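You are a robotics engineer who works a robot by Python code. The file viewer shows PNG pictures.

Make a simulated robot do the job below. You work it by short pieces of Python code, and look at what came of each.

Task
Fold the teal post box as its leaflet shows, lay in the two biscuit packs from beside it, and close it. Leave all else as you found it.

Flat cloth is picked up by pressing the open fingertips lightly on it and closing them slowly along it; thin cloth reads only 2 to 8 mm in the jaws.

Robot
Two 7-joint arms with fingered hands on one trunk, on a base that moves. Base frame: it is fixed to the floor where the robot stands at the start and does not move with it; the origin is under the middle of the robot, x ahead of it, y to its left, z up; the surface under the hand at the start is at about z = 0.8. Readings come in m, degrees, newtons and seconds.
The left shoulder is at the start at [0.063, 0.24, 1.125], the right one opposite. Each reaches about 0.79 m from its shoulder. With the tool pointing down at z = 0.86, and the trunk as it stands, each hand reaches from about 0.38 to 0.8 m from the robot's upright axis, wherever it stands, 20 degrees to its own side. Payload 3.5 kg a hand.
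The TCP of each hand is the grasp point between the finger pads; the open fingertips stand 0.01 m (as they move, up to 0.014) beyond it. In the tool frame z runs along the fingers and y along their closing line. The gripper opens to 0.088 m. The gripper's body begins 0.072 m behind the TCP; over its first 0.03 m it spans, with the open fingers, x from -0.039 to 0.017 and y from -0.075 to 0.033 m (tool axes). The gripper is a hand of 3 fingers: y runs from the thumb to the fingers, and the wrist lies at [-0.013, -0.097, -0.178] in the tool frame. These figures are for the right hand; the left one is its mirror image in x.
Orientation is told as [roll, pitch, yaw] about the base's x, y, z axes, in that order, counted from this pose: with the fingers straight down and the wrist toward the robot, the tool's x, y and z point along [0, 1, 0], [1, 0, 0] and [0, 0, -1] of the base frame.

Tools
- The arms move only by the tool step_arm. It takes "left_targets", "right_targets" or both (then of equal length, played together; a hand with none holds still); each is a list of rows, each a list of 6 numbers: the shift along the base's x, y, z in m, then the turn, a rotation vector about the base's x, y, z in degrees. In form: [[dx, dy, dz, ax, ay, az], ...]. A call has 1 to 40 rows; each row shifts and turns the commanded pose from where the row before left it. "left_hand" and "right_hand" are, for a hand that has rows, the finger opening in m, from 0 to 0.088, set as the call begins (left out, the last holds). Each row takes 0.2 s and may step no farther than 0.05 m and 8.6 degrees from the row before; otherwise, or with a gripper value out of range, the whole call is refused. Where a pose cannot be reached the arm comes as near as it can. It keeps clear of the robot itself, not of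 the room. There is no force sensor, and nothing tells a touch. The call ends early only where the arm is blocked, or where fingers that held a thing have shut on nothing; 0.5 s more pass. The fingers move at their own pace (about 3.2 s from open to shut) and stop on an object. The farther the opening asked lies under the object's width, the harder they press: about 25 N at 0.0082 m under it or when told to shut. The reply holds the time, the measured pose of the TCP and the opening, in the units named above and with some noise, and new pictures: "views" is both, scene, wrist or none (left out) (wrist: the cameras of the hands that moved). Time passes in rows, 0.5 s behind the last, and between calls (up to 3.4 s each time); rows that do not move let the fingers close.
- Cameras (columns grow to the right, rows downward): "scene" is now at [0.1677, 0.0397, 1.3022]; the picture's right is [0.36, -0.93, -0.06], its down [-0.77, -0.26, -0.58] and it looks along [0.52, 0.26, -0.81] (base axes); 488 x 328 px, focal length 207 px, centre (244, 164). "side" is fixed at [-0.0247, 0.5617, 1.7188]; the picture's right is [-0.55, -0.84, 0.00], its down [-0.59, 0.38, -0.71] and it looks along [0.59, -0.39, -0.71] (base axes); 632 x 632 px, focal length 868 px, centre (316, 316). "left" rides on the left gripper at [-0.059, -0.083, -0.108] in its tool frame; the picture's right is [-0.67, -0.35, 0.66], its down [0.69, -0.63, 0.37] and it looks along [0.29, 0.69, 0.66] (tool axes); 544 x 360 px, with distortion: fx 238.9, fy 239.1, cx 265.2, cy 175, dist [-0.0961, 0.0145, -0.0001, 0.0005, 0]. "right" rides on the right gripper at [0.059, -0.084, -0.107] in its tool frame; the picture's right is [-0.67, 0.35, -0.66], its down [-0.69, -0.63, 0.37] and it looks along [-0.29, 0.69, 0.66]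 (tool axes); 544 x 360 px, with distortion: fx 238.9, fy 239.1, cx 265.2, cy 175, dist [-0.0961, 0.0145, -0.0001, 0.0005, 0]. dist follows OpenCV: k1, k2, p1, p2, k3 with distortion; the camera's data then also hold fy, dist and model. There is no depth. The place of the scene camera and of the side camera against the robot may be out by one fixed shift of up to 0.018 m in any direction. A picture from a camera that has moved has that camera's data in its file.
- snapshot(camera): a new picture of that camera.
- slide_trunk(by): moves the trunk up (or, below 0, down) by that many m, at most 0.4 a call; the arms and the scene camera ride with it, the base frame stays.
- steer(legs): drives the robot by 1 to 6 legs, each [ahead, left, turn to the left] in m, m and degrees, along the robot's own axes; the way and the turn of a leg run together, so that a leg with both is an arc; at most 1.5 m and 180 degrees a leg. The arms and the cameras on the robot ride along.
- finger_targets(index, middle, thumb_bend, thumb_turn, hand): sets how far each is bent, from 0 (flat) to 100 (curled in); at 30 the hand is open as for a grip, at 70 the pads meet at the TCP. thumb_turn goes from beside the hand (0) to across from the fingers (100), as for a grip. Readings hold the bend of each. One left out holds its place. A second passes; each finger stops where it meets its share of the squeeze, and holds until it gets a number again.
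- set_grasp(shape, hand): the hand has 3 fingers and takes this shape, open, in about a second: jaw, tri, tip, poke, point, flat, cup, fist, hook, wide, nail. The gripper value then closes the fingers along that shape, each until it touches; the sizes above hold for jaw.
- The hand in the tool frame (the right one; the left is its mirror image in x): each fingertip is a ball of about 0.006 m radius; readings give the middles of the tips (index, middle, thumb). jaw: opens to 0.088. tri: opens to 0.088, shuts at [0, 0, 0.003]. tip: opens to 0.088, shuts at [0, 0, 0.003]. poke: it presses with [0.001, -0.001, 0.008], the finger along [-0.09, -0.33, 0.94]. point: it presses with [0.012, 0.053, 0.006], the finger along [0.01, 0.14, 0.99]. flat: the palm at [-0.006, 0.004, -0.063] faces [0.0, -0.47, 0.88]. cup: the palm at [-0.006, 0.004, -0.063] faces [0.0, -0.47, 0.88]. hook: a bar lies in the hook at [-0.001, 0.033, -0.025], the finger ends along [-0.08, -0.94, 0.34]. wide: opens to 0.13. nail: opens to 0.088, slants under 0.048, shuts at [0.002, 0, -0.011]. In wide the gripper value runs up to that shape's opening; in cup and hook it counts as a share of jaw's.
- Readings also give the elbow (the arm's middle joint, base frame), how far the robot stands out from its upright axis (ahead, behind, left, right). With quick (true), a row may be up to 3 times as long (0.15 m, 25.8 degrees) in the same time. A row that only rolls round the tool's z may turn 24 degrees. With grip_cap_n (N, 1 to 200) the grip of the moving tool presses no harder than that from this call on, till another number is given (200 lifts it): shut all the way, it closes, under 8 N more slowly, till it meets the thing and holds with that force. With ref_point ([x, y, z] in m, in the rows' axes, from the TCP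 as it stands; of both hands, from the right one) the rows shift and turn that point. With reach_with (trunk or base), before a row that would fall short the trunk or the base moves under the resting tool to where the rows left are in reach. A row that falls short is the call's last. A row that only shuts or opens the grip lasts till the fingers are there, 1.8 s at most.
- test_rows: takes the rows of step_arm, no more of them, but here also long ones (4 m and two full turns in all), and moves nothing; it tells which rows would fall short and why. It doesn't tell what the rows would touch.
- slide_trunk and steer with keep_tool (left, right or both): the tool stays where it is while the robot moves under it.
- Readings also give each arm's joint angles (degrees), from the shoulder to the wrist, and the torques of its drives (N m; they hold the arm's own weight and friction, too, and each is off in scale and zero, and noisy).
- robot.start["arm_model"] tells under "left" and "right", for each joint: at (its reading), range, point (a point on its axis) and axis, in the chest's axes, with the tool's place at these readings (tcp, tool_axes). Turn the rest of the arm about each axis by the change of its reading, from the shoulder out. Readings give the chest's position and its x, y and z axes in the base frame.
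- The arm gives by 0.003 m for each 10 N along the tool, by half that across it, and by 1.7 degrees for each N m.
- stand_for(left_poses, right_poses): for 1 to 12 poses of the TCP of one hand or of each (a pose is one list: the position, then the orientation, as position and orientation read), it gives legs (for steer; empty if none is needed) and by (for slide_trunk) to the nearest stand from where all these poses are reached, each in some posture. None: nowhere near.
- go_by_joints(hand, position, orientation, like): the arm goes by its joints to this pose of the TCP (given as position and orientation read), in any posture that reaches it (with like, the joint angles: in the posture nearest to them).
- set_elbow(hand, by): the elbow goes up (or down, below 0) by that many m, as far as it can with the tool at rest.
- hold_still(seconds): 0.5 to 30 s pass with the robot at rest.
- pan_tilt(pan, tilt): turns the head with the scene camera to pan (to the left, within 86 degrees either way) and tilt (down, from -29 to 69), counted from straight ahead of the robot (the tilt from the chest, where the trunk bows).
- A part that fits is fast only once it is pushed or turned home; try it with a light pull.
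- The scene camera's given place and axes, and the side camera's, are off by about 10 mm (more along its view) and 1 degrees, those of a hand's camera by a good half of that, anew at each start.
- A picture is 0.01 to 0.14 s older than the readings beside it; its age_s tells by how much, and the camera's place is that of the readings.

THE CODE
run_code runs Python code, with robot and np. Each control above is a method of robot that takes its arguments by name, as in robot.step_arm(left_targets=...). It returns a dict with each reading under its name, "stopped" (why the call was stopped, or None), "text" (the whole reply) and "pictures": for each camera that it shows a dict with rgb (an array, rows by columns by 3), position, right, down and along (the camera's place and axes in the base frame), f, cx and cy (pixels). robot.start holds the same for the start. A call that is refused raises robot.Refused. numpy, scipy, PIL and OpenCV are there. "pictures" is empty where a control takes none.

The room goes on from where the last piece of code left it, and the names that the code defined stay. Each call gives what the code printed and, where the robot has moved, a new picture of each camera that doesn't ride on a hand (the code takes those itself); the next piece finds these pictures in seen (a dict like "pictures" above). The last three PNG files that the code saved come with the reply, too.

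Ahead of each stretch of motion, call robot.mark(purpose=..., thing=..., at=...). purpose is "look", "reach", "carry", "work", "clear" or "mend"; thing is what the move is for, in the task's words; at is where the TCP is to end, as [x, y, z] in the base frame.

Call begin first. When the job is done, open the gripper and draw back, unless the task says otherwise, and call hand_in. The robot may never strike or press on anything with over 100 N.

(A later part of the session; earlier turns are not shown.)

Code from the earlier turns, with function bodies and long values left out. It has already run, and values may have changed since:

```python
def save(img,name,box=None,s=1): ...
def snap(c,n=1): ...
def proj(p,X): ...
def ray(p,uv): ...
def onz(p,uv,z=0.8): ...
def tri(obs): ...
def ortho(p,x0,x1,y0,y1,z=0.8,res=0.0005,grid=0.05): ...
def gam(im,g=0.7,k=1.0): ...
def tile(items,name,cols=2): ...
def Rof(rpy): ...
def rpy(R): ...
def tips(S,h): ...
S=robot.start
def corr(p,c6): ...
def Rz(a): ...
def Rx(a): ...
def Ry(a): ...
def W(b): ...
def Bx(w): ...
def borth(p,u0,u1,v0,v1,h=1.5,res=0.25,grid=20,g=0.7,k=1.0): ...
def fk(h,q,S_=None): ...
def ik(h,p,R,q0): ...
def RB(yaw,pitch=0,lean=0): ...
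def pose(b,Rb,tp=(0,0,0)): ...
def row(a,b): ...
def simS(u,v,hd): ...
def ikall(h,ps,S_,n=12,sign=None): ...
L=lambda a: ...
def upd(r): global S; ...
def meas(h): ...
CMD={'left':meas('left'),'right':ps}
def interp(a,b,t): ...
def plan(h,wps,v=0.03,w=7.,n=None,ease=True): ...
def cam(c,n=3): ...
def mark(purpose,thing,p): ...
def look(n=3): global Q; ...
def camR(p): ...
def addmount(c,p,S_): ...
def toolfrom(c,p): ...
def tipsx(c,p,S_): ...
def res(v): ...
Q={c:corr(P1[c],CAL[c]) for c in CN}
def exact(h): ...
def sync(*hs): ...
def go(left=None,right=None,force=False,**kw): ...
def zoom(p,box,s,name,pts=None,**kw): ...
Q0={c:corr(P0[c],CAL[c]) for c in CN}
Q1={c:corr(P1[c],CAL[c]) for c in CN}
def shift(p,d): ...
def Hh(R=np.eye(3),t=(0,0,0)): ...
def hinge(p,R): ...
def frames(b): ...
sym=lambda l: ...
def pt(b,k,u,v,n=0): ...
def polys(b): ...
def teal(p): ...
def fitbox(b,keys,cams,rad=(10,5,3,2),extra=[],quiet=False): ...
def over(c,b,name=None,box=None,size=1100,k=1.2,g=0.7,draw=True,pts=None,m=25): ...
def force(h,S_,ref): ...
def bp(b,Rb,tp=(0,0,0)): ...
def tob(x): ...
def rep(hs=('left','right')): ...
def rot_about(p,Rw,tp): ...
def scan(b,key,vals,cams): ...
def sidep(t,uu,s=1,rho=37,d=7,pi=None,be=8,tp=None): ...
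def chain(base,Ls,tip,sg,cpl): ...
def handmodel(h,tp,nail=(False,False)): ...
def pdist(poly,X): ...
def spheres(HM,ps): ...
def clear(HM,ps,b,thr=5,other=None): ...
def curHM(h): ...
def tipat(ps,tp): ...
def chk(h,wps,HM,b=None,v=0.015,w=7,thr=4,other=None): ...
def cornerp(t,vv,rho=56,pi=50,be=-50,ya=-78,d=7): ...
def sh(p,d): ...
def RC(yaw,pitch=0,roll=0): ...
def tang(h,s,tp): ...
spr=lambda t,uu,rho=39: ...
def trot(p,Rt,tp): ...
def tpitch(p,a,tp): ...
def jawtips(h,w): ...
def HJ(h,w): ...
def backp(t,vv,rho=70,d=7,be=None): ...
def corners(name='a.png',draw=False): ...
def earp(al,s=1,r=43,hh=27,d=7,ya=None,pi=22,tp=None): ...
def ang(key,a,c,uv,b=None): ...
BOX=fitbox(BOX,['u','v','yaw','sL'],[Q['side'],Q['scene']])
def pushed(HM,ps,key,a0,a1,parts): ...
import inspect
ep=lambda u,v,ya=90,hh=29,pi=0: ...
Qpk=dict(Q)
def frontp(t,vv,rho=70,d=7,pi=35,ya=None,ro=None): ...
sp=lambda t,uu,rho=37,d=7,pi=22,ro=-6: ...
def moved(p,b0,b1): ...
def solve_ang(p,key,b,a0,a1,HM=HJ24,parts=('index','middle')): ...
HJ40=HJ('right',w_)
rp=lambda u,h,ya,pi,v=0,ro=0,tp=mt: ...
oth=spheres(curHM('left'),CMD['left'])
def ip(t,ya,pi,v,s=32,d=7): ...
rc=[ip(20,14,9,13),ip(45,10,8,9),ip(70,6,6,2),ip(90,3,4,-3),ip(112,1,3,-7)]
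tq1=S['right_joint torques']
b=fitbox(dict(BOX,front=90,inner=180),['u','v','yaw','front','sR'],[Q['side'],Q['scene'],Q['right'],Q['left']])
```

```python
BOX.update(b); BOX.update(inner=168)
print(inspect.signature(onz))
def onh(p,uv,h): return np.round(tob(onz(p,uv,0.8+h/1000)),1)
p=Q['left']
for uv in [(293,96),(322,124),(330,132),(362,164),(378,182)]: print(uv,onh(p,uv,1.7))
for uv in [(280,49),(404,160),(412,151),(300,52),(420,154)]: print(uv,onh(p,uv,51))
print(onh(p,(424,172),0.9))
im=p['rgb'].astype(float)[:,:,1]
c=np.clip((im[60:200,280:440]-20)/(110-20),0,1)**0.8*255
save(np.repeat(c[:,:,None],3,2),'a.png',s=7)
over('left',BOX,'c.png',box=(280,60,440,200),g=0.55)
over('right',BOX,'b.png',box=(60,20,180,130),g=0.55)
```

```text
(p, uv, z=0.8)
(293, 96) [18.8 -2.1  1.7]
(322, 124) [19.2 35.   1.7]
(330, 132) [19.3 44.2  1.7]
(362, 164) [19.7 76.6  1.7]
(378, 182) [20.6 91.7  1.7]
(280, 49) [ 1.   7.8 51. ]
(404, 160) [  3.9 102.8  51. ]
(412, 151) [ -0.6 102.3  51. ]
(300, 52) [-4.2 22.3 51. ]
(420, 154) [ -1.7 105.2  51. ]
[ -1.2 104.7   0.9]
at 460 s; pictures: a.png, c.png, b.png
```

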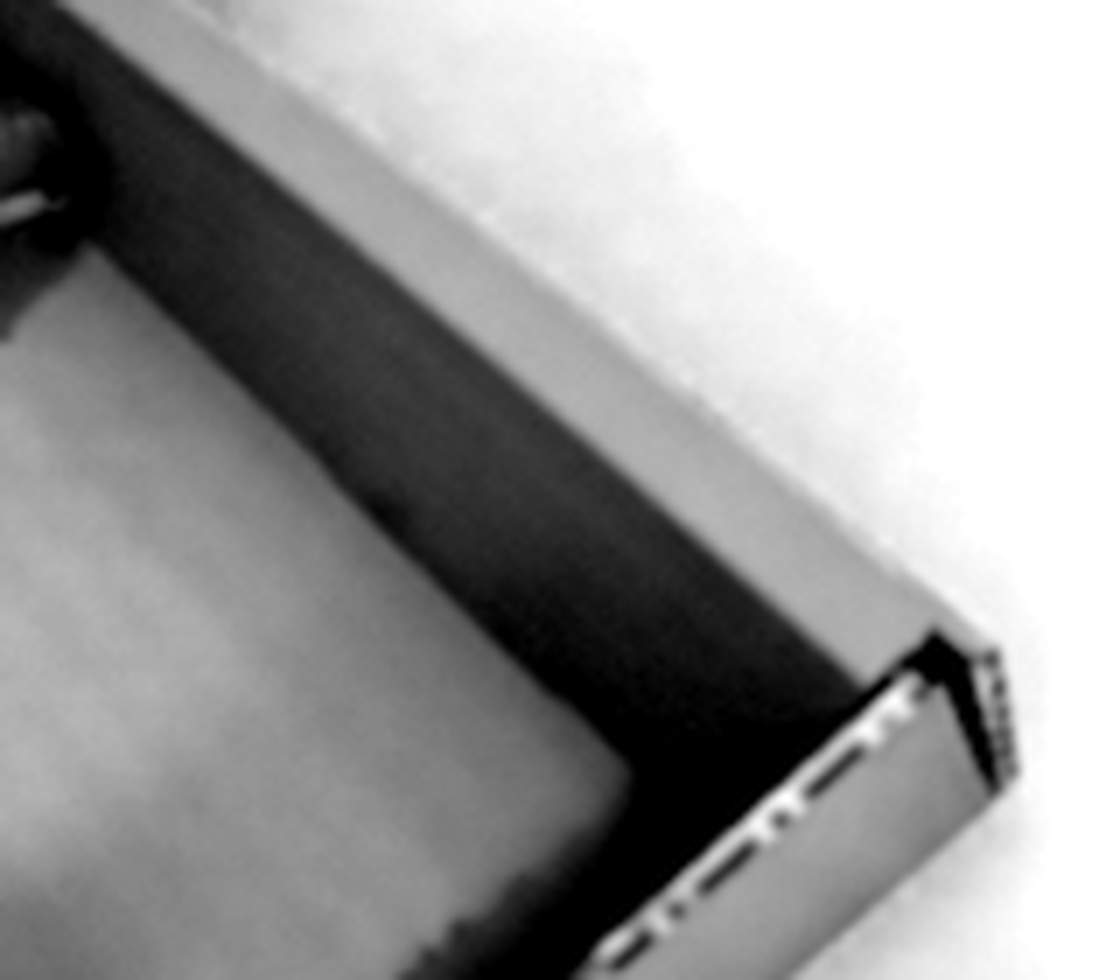

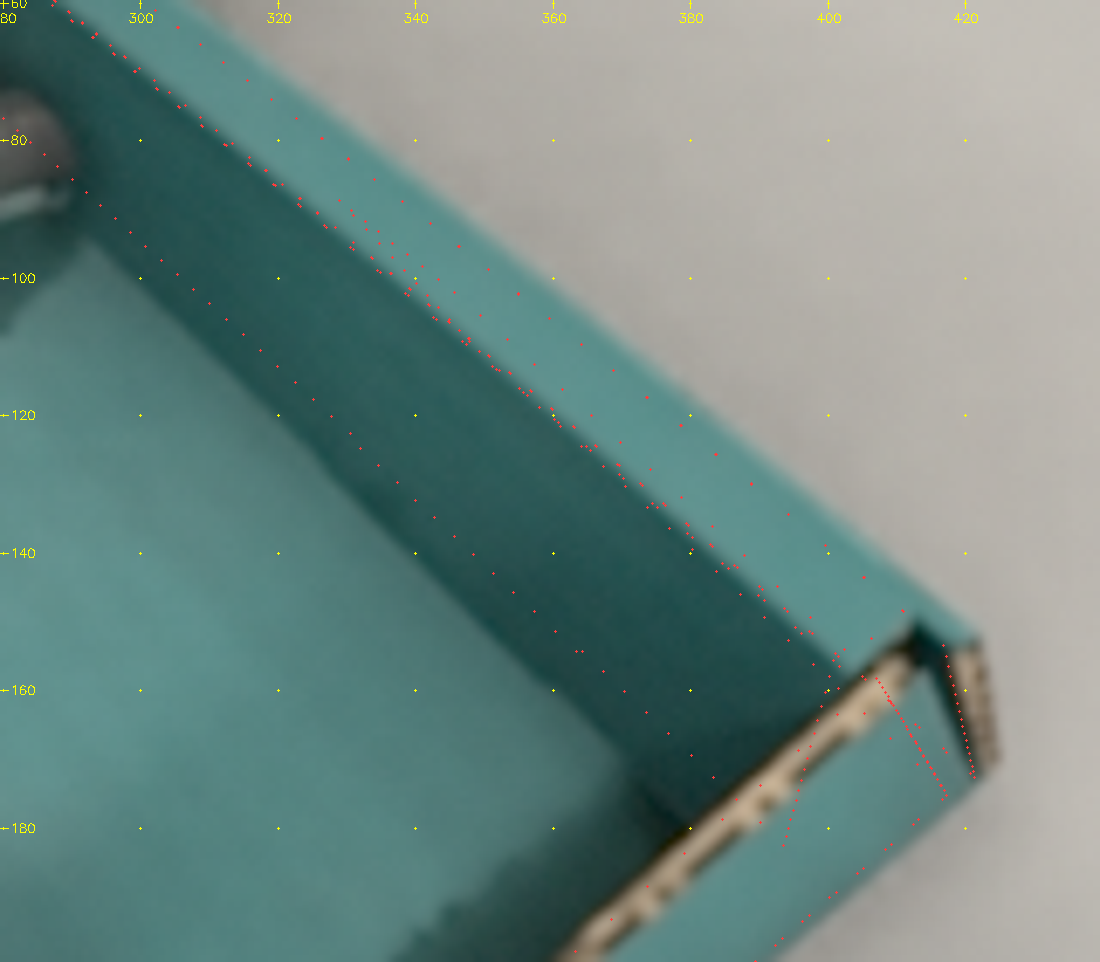

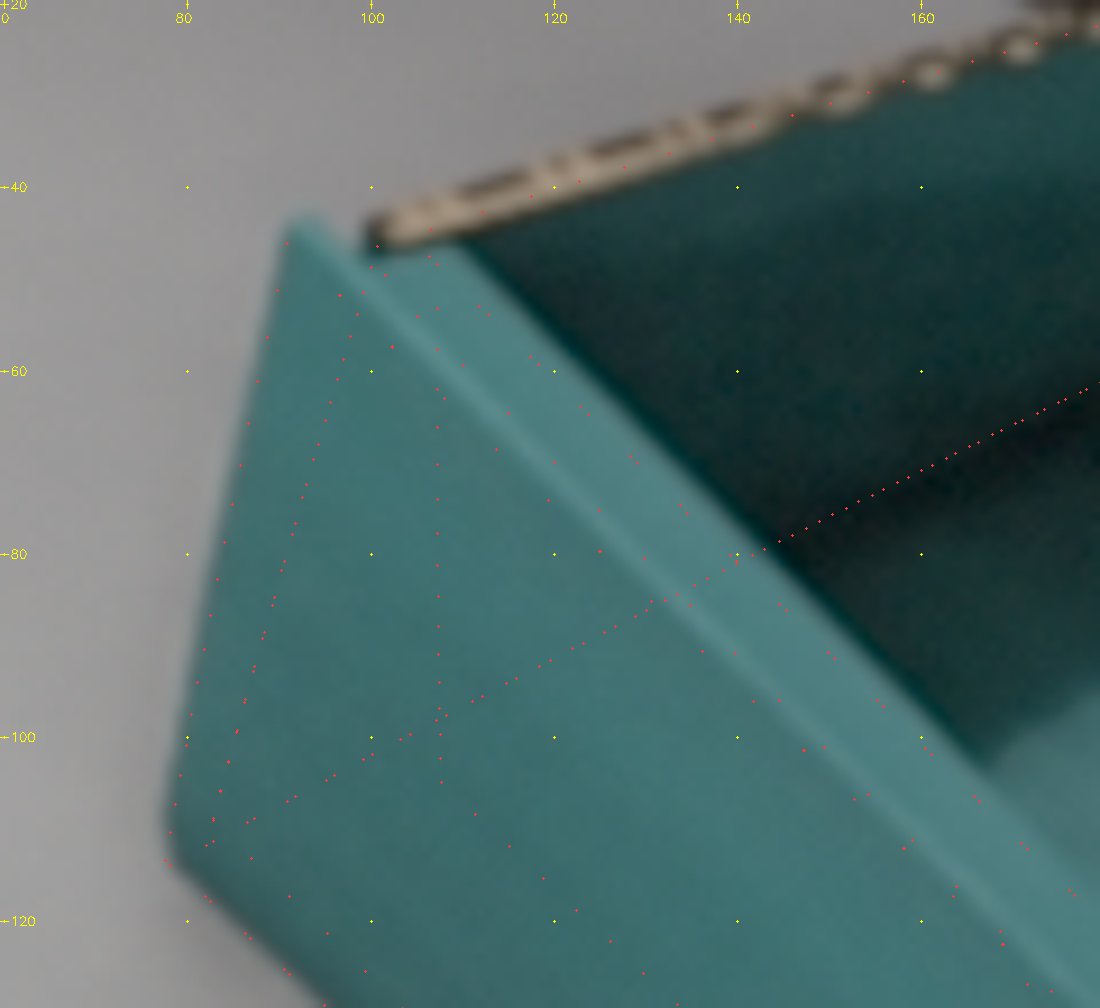

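```python
mark('work','inner wall of the teal post box',bp((2.5,-3,16),RC(0,6,0)))
go(right=[bp((8,-3,24),RC(0,-1,0)),bp((10,-3,14),RC(0,-3,0))],rh=0.025,nmin=4,ease=False)
r=go(right=[bp((8,-3,14),RC(0,-2,0)),bp((3,-3,16),RC(0,6,0))],rh=0.0,nmin=5,ease=False,pad=3,grip_cap_n=200); rep(['left'])
look(3)
p=Q['left']
over('right',b,'a.png',draw=False); over('left',b,'c.png',box=(200,0,450,200),g=0.55,draw=False)
```

```text
["right joints allow a turn about the tool's z of: [40.0, -180.0]"]
rows 4 t 462.1
right err [ 0.6 -0.8  1.3] [-0.3 -0.2  0.1] w 0.0267 [59.0, 59.0, 59.0, 100.0] 
   tips(box) [[28.8, 2.3, 11.6], [29.6, -12.1, 12.9], [-4.1, -3.3, 15.1]] in tool [[6.2, 18.4, 2.7], [-8.2, 19.1, 1.5], [0.6, -14.6, 0.9]] 
   q [56.2, 20.0, -58.3, 105.3, 57.8, -117.6, 110.8] tq [10.64, 0.15, 3.73, 2.41, -0.4, -0.12, -0.09]
["right joints allow a turn about the tool's z of: [50.0, -180.0]"]
rows 5 t 465.9
right err [-0.3  0.2  0.7] [-0.4 -0.   0.1] w 0.0081 [70.0, 69.0, 66.0, 100.0] 
   tips(box) [[10.5, 4.0, 14.8], [12.0, -11.9, 15.9], [-2.0, -1.7, 16.1]] in tool [[6.8, 7.5, 2.6], [-9.1, 9.1, 1.8], [1.1, -4.8, 0.1]] 
   q [53.9, 20.9, -62.5, 110.4, 46.8, -117.3, 114.2] tq [11.58, -0.75, 5.5, 4.06, -0.82, 0.11, 0.05]
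left err [-0.1 -1.3  3.8] [-0.6 -0.2  0.1] w 0.0805 [30.0, 31.0, 36.0, 97.0] 
   tips(box) [[79.3, 23.3, 9.5], [93.7, 23.6, 9.2], [82.5, 118.5, 37.0]] in tool [[-4.8, 49.1, 1.8], [9.6, 49.2, 3.4], [0.4, -49.9, 0.9]] 
   q [61.9, 37.8, -49.2, 87.4, 97.7, -90.1, -8.8] tq [9.42, 4.52, 2.06, 0.64, -0.02, -0.49, 0.05]
at 474 s; pictures: scene, side, a.png, c.png
```

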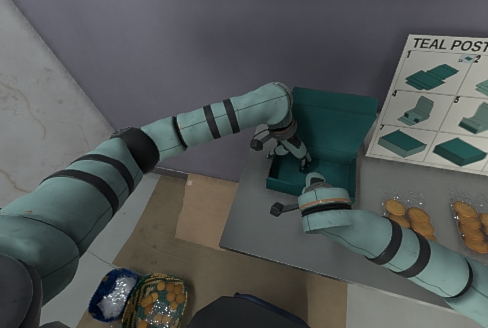

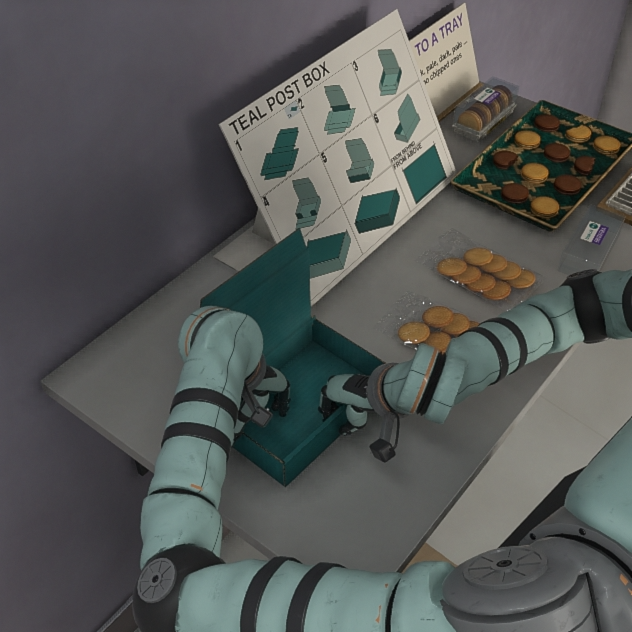

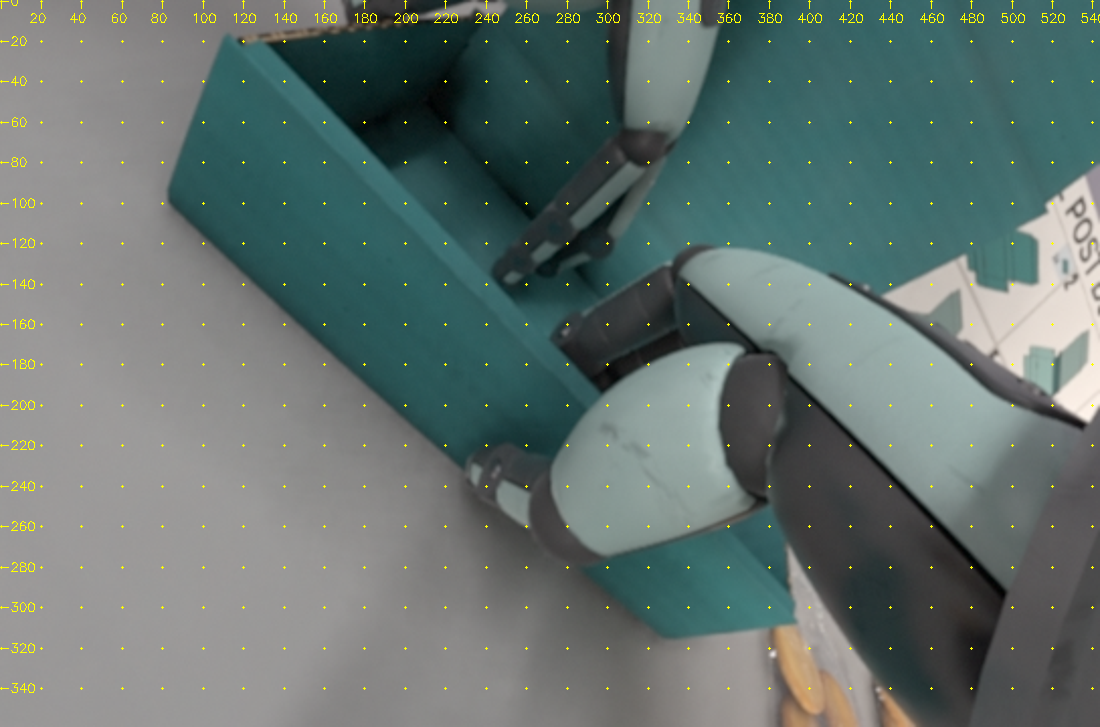

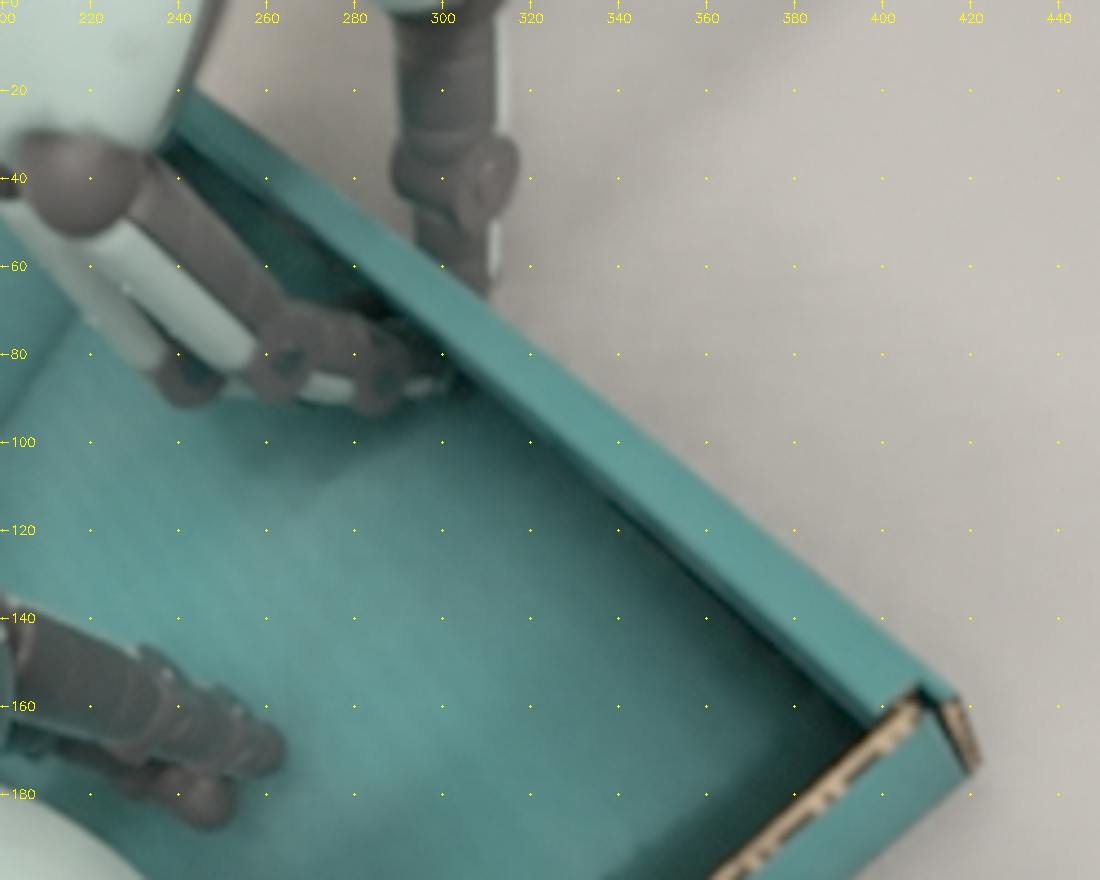

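```python
print([k for k in S.keys()])
b=fitbox(dict(BOX,front=90,inner=180),['u','v','yaw','front','sR'],[Q['side'],Q['scene'],Q['right'],Q['left']]); BOX.update(b)
Qpre=dict(Q)
for uv in [(338,114),(378,153)]: print('slot',onh(Q['left'],uv,1.7))
for uv in [(340,110),(398,163),(340,91),(410,154)]: print('rim',onh(Q['left'],uv,51))
mL=np.array([9,50,3.])
lp=lambda u,v,h,pi=-8,ro=0: bp((u,v,h),RC(-90,pi,ro),mL)
la=[sh(CMD['left'],(-3,8,22)),lp(55,50,62,-12,3),lp(14,57,68),lp(3.5,57,62)]
chk('left',la+[lp(3.5,57,53.5)],HJ('left',88),BOX,other=spheres(curHM('right'),CMD['right']))
go(left=la+[lp(3.5,57,53.5)],test=True)
```

```text
['stopped', 'text', 'time', 'left_position', 'left_orientation', 'left_width', 'left_shape', 'left_bend', 'left_fingertips', 'left_joint angles', 'left_joint torques', 'left_elbow', 'right_position', 'right_orientation', 'right_width', 'right_shape', 'right_bend', 'right_fingertips', 'right_joint angles', 'right_joint torques', 'right_elbow', "right joints allow a turn about the tool's z of", 'trunk travel left (down, up)', 'robot x, y, heading', 'stands out', 'chest position', 'chest axes', 'head pan, tilt', 'pictures']
{'u': 27.9, 'v': 12.7, 'yaw': 3.9, 'front': 86.7, 'sR': 91.2} n 616 med 0.44
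slot [ 4.5 38.   1.7]
slot [ 5.8 77.3  1.7]
rim [ 3.2 64.6 51. ]
rim [  3.5 100.6  51. ]
rim [-3.4 57.6 51. ]
rim [ -2.  101.1  51. ]
  left 1 / 11 ['index17/base+ 2', 'middle17/base+ 3', 'thumb5/sL- 3']
  left 10 / 11 ['middle17/inner- 3']
  left 11 / 11 ['index17/front- 2', 'middle17/front+ 1', 'middle17/inner- -3', 'middle17/eL+ 2']
6 every row is in reach
left fingertips at the last pose, as now bent (base frame): [[0.51, 0.224, 0.855], [0.523, 0.228, 0.853], [0.487, 0.32, 0.87]]
at 476 s; pictures: scene, side
```

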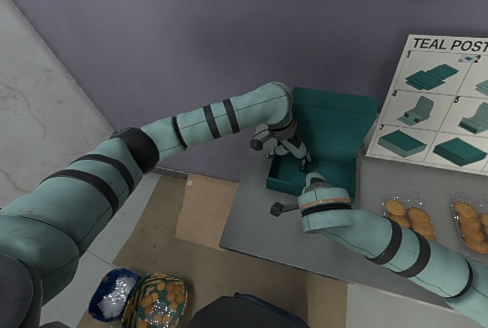

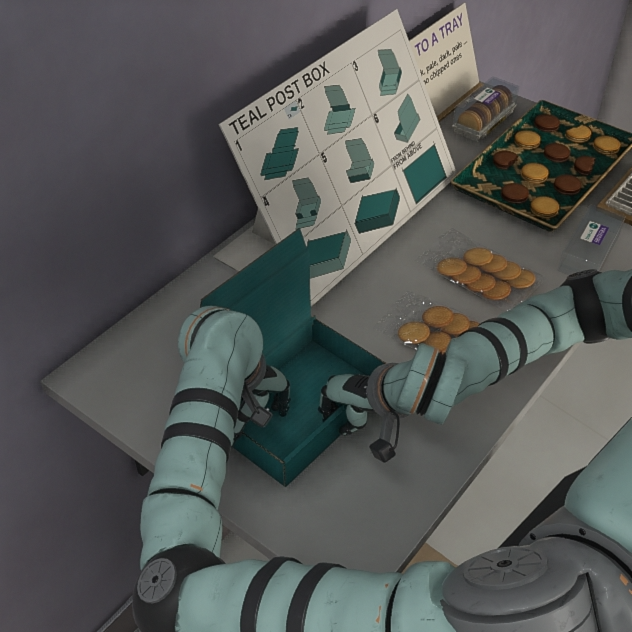

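```python
rd=bp((1.5,-3.5,13.5),RC(0,2,0))
mark('work','top of the inner wall of the teal post box',lp(3,57,53.5))
go(left=la,right=[rd],v=0.014); tl0=S['left_joint torques']
look(2)
b=fitbox(dict(BOX,front=89,inner=180),['u','v','yaw','front'],[Q['side'],Q['scene'],Q['right'],Q['left']]); BOX.update(b)
tp_=np.array(S['left_fingertips'])*1000; print([tipat(meas('left'),t) for t in tp_])
over('right',b,'a.png',box=(60,0,330,200)); over('side',b,'b.png',box=(250,360,380,500)); over('left',b,'c.png',box=(170,90,380,300),g=0.6)
```

```text
["left joints allow a turn about the tool's z of: [90.0, -80.0]", "right joints allow a turn about the tool's z of: [50.0, -220.0]"]
rows 11 t 479.9
left err [-0.2 -0.2  0.5] [-0.2  0.1 -0. ] w 0.0803 [30.0, 30.0, 36.0, 97.0] 
   tips(box) [[-10.6, 57.6, 63.9], [2.7, 57.7, 62.5], [-5.3, 155.5, 78.3]] in tool [[-4.8, 49.1, 1.8], [8.5, 49.1, 3.2], [0.4, -49.9, 0.9]] 
   q [54.2, 53.4, -43.7, 111.8, 108.8, -88.2, -0.8] tq [11.36, 6.13, 5.36, 1.14, 0.32, 0.04, 0.1]
right err [0.4 0.4 3. ] [-0.  -0.3  0.1] w 0.0073 [70.0, 69.0, 68.0, 100.0] 
   tips(box) [[9.5, 2.9, 14.7], [9.9, -11.2, 13.6], [-3.3, -3.2, 15.4]] in tool [[6.1, 7.5, 2.1], [-8.0, 7.9, 3.2], [0.0, -5.2, 0.8]] 
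   q [55.0, 20.8, -61.1, 108.9, 51.6, -117.3, 113.5] tq [9.09, 0.4, 3.41, 2.31, 0.13, 0.1, -0.02]
{'u': 28.6, 'v': 13.0, 'yaw': 5.8, 'front': 88.8} n 603 med 0.39
[array([-9.3, 57.9, 64.3]), array([ 4. , 57.7, 62.9]), array([ -0.8, 155.7,  78.6])]
at 486 s; pictures: scene, side, a.png, b.png, c.png
```

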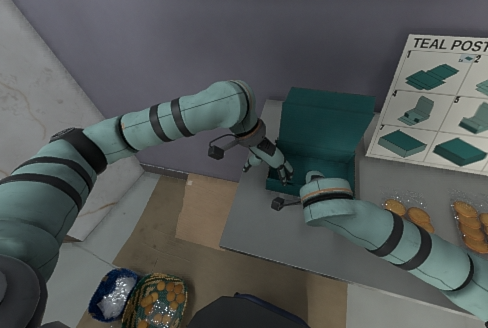

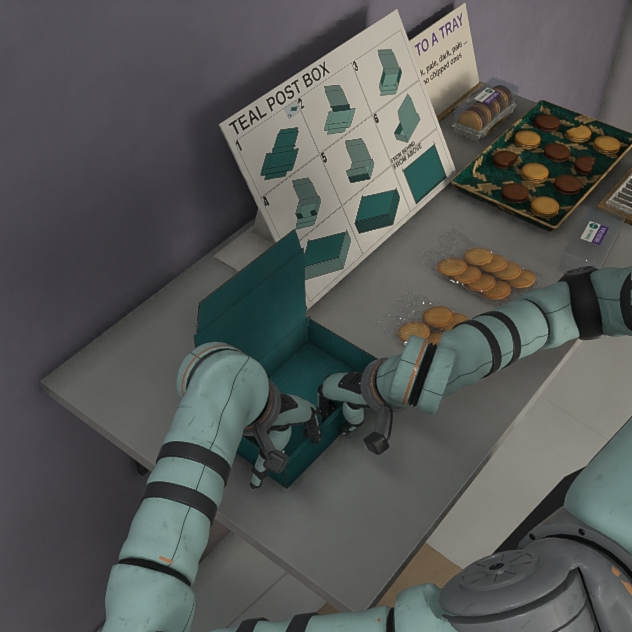

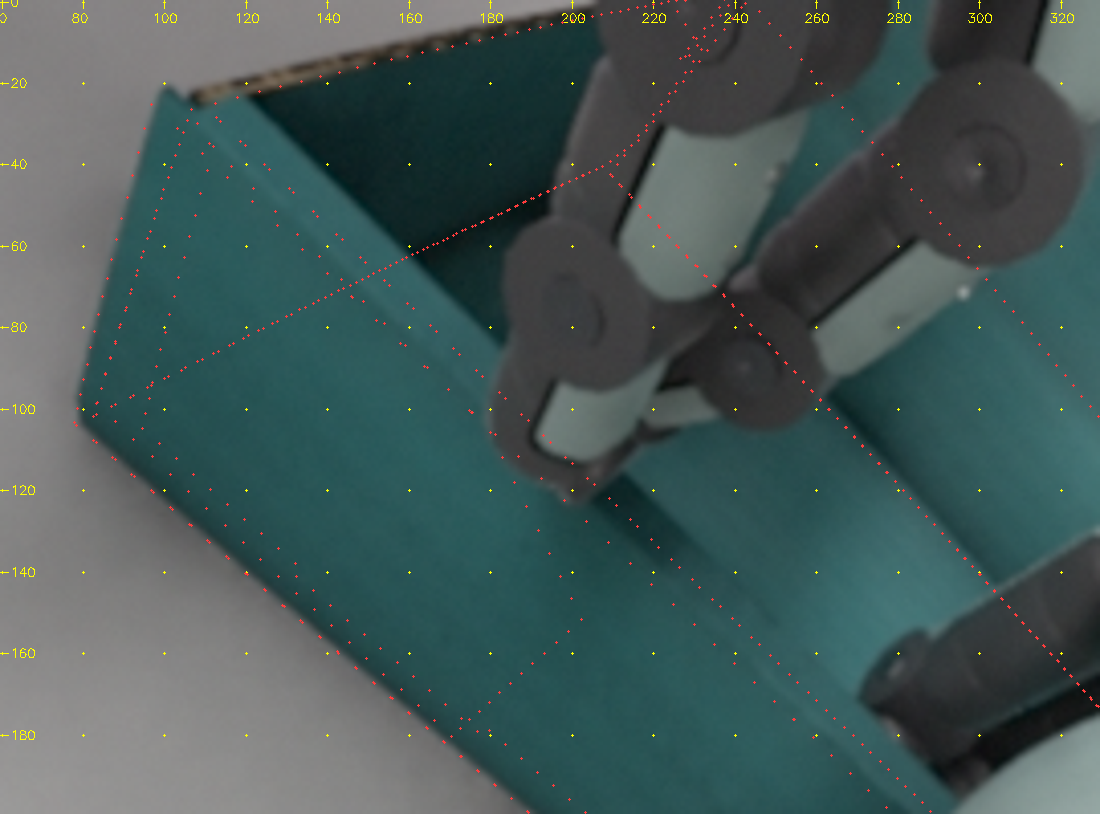

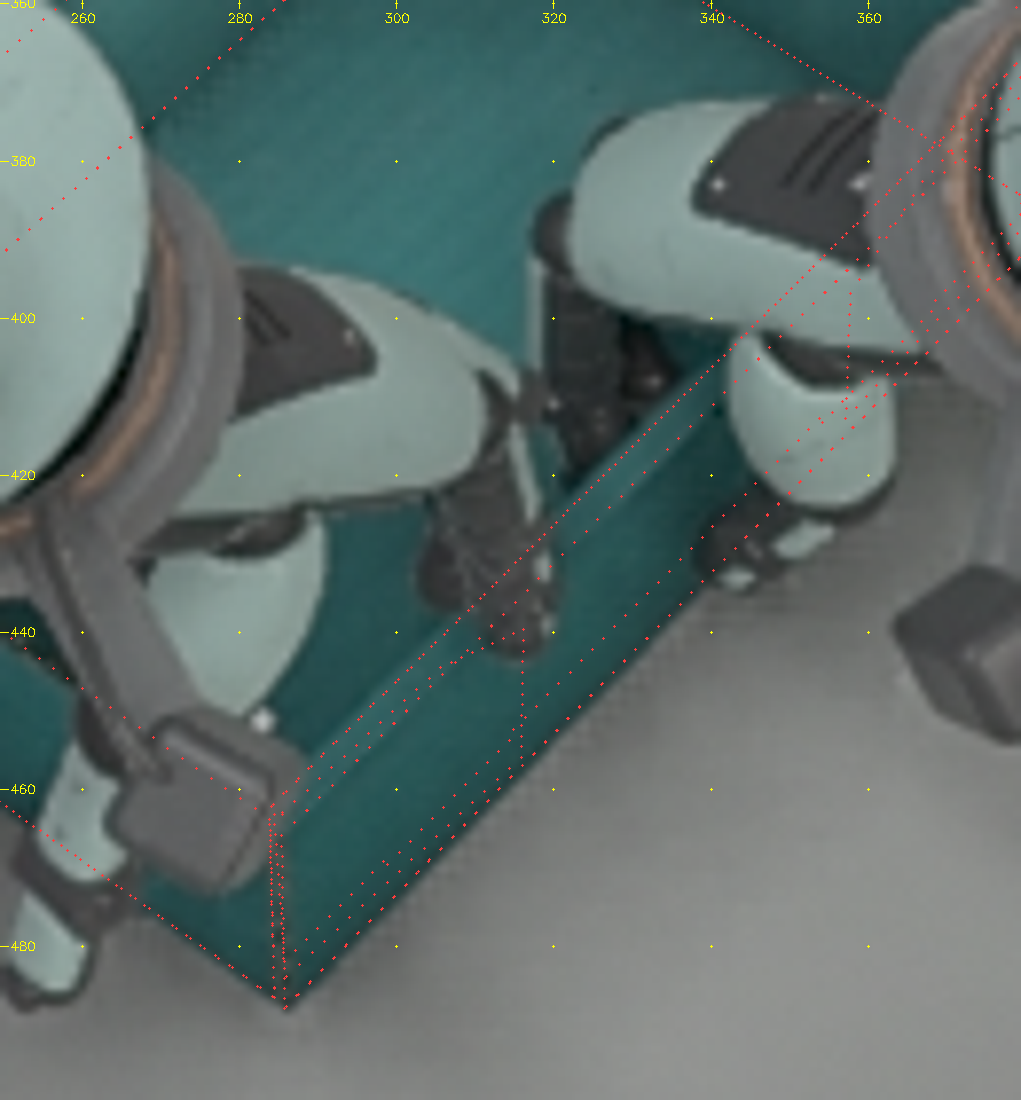

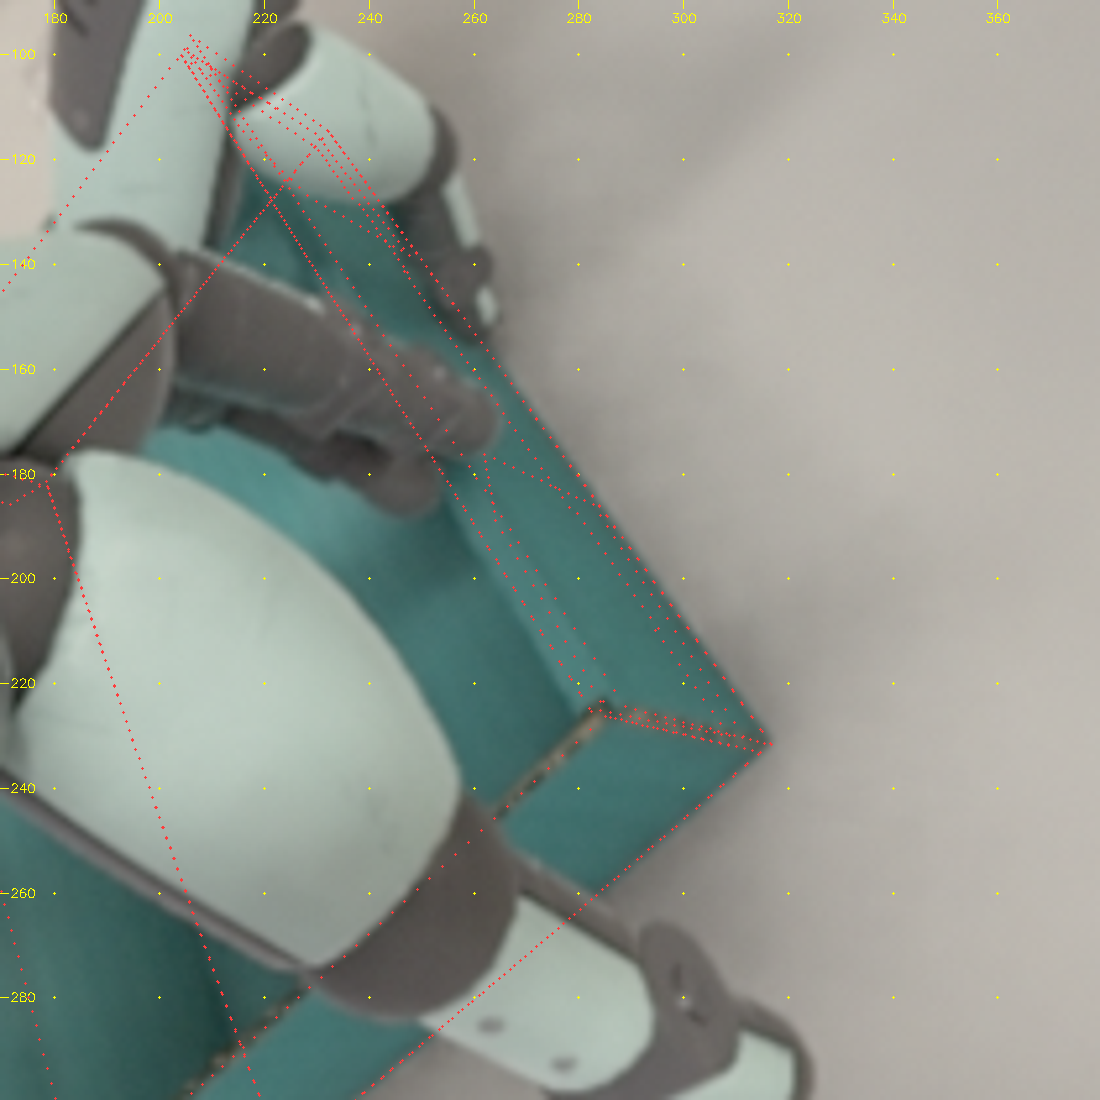

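```python
go(left=[sh(CMD['left'],(0,0,-9))],v=0.004,pad=2); print(force('left',S,tl0))
pP=cam('right',2)
lout=bp((-10,150,120),RC(-88,-4,0),mL)
mark('clear','front wall of the teal post box',lout)
go(left=[sh(CMD['left'],(0,4,18)),lout],right=[bp((4,-3.5,20),RC(0,2,0))],rh=0.05,v=0.02,nmin=8)
look(3)
b=fitbox(dict(BOX,front=89,inner=180),['u','v','yaw','front','sR','sL'],[Q['side'],Q['scene'],Q['right'],Q['left']]); BOX.update(b)
tile([(pP,(60,0,330,200),3.5,dict(k=1.2,g=0.7)),(Q['right'],(60,0,330,200),3.5,dict(k=1.2,g=0.7))],'a.png',cols=1)
over('side',b,'b.png',draw=False); over('left',b,'c.png',g=0.6,draw=False)
```

```text
["left joints allow a turn about the tool's z of: [180.0, -80.0]"]
rows 4 t 489.2
left err [-0.7 -0.7  4.1] [-1.2 -0.2 -0. ] w 0.0798 [30.0, 31.0, 36.0, 97.0] 
   tips(box) [[-9.9, 57.0, 59.5], [3.9, 56.9, 58.0], [-1.3, 155.0, 72.0]] in tool [[-4.8, 49.1, 1.8], [9.0, 48.9, 3.3], [0.4, -49.9, 0.9]] 
   q [53.0, 53.1, -43.3, 111.4, 107.9, -87.0, -2.3] tq [6.84, 5.25, 1.62, 0.56, -0.34, -0.57, 0.06]
[ 1.0682  1.4114 11.5867]
["left joints allow a turn about the tool's z of: [70.0, -110.0]", "right joints allow a turn about the tool's z of: [50.0, -310.0]"]
rows 8 t 494.2
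left err [-1.  -0.6  0.3] [-0.1  0.3 -0.1] w 0.0804 [30.0, 30.0, 36.0, 97.0] 
   tips(box) [[-25.0, 149.8, 121.6], [-11.5, 149.5, 119.5], [-23.1, 248.7, 129.4]] in tool [[-4.8, 49.1, 1.8], [8.7, 50.0, 3.8], [0.4, -49.9, 0.9]] 
   q [43.6, 72.9, -29.1, 119.9, 123.8, -84.7, -8.7] tq [9.08, 8.82, 5.57, 0.71, 0.28, 0.09, 0.12]
right err [-0.7 -1.   0.7] [-0.2 -0.1  0.2] w 0.0491 [47.0, 47.0, 48.0, 100.0] 
   tips(box) [[34.9, -0.2, 17.3], [35.0, -14.4, 18.5], [-28.3, -3.9, 16.5]] in tool [[4.1, 31.6, 4.6], [-10.1, 31.7, 3.4], [0.7, -31.6, 3.1]] 
   q [55.8, 21.8, -60.7, 109.2, 52.6, -115.6, 110.7] tq [10.06, 1.09, 3.78, 2.85, -0.34, -0.1, -0.06]
{'u': 29.6, 'v': 13.1, 'yaw': 5.8, 'front': 90.4, 'sR': 91.4, 'sL': 91.9} n 676 med 0.41
at 502 s; pictures: scene, side, a.png, b.png, c.png
```

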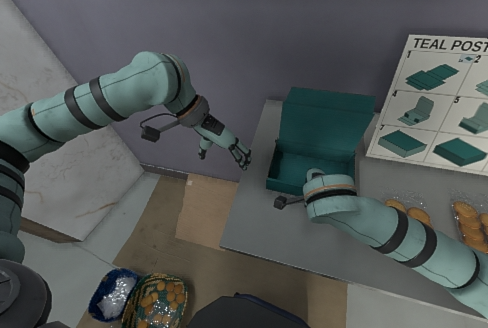

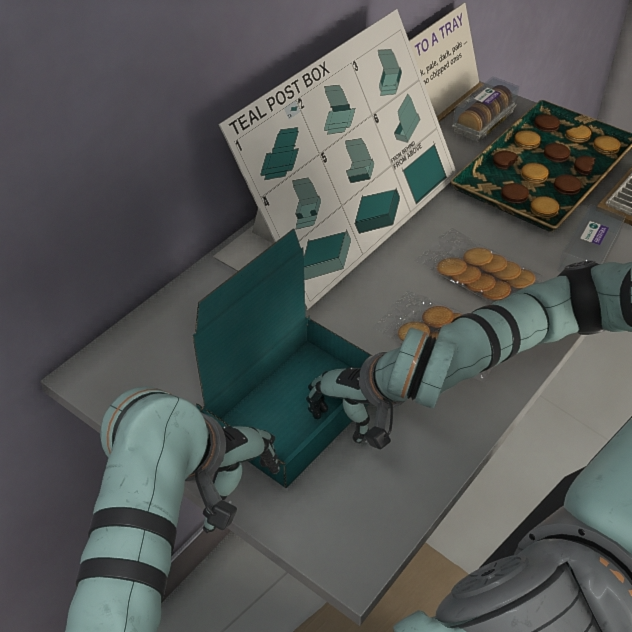

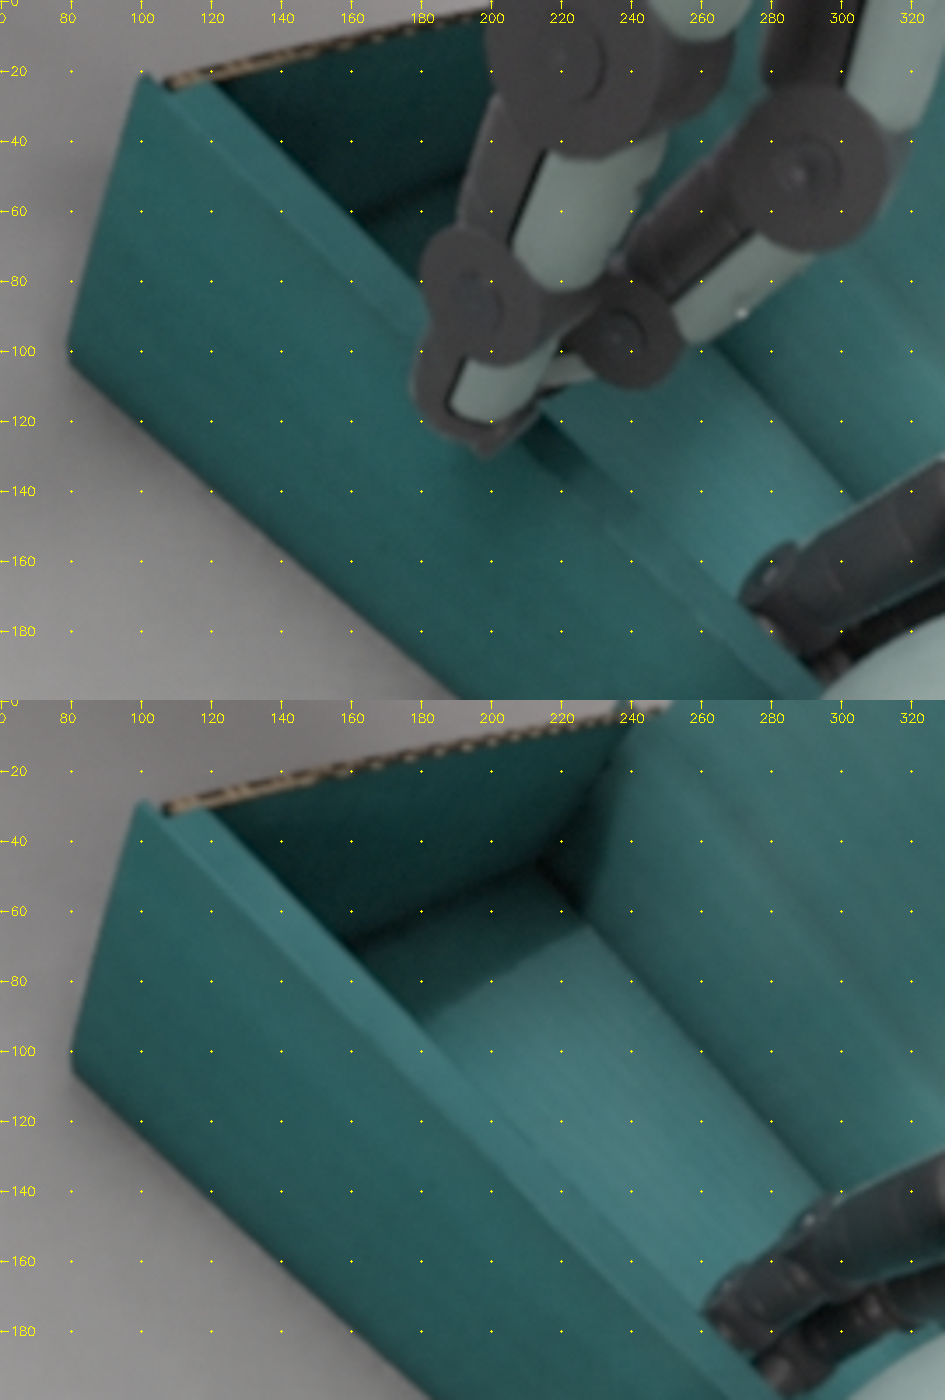

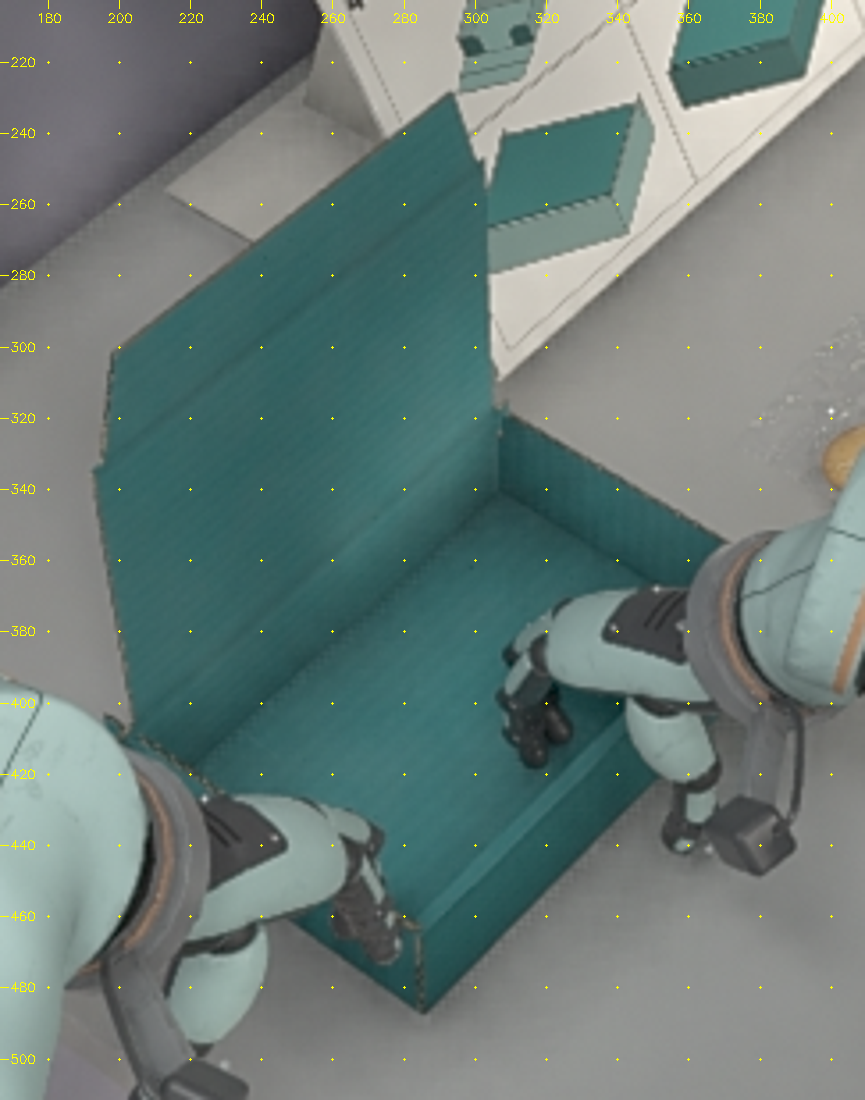

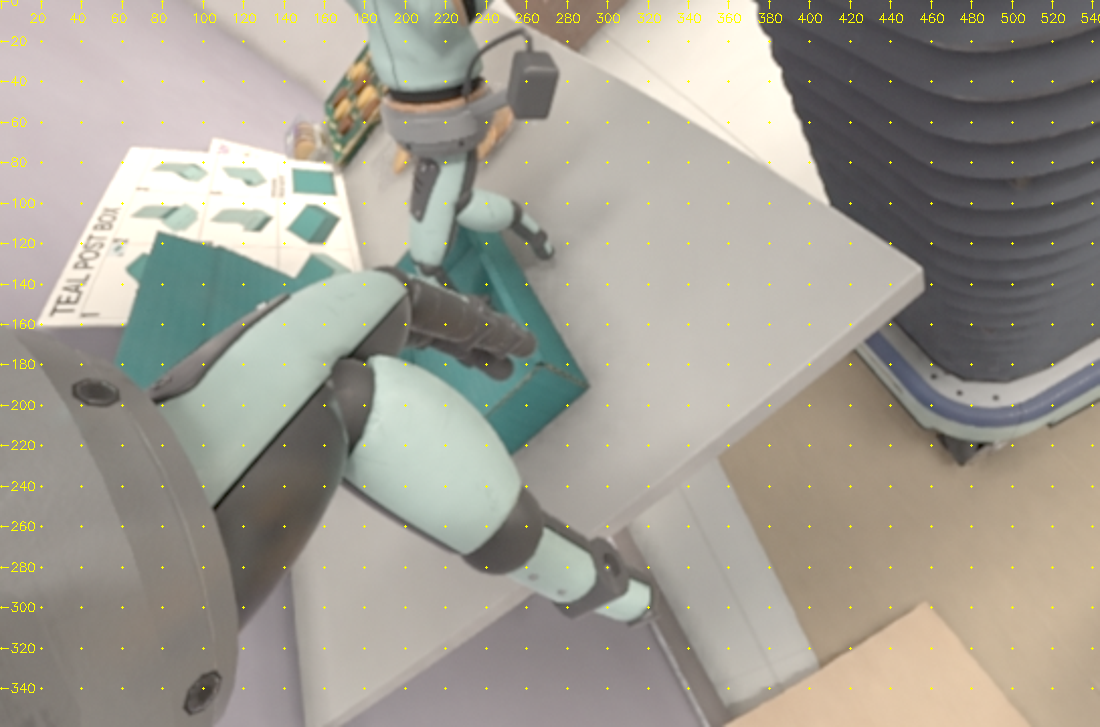

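```python
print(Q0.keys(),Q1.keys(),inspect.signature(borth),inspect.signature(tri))
zoom(Qpk['side'],(370,220,560,390),6,'a.png',k=1.5,g=1.0)
zoom(Qpk['scene'],(372,175,488,275),9,'b.png',k=1.5,g=1.0)
zoom(Q0['side'],(370,220,560,390),6,'c.png',k=1.5,g=1.0)
```

```text
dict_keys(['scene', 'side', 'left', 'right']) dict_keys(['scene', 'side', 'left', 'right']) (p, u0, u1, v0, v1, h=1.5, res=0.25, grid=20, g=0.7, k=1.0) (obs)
at 502 s; pictures: a.png, b.png, c.png
```

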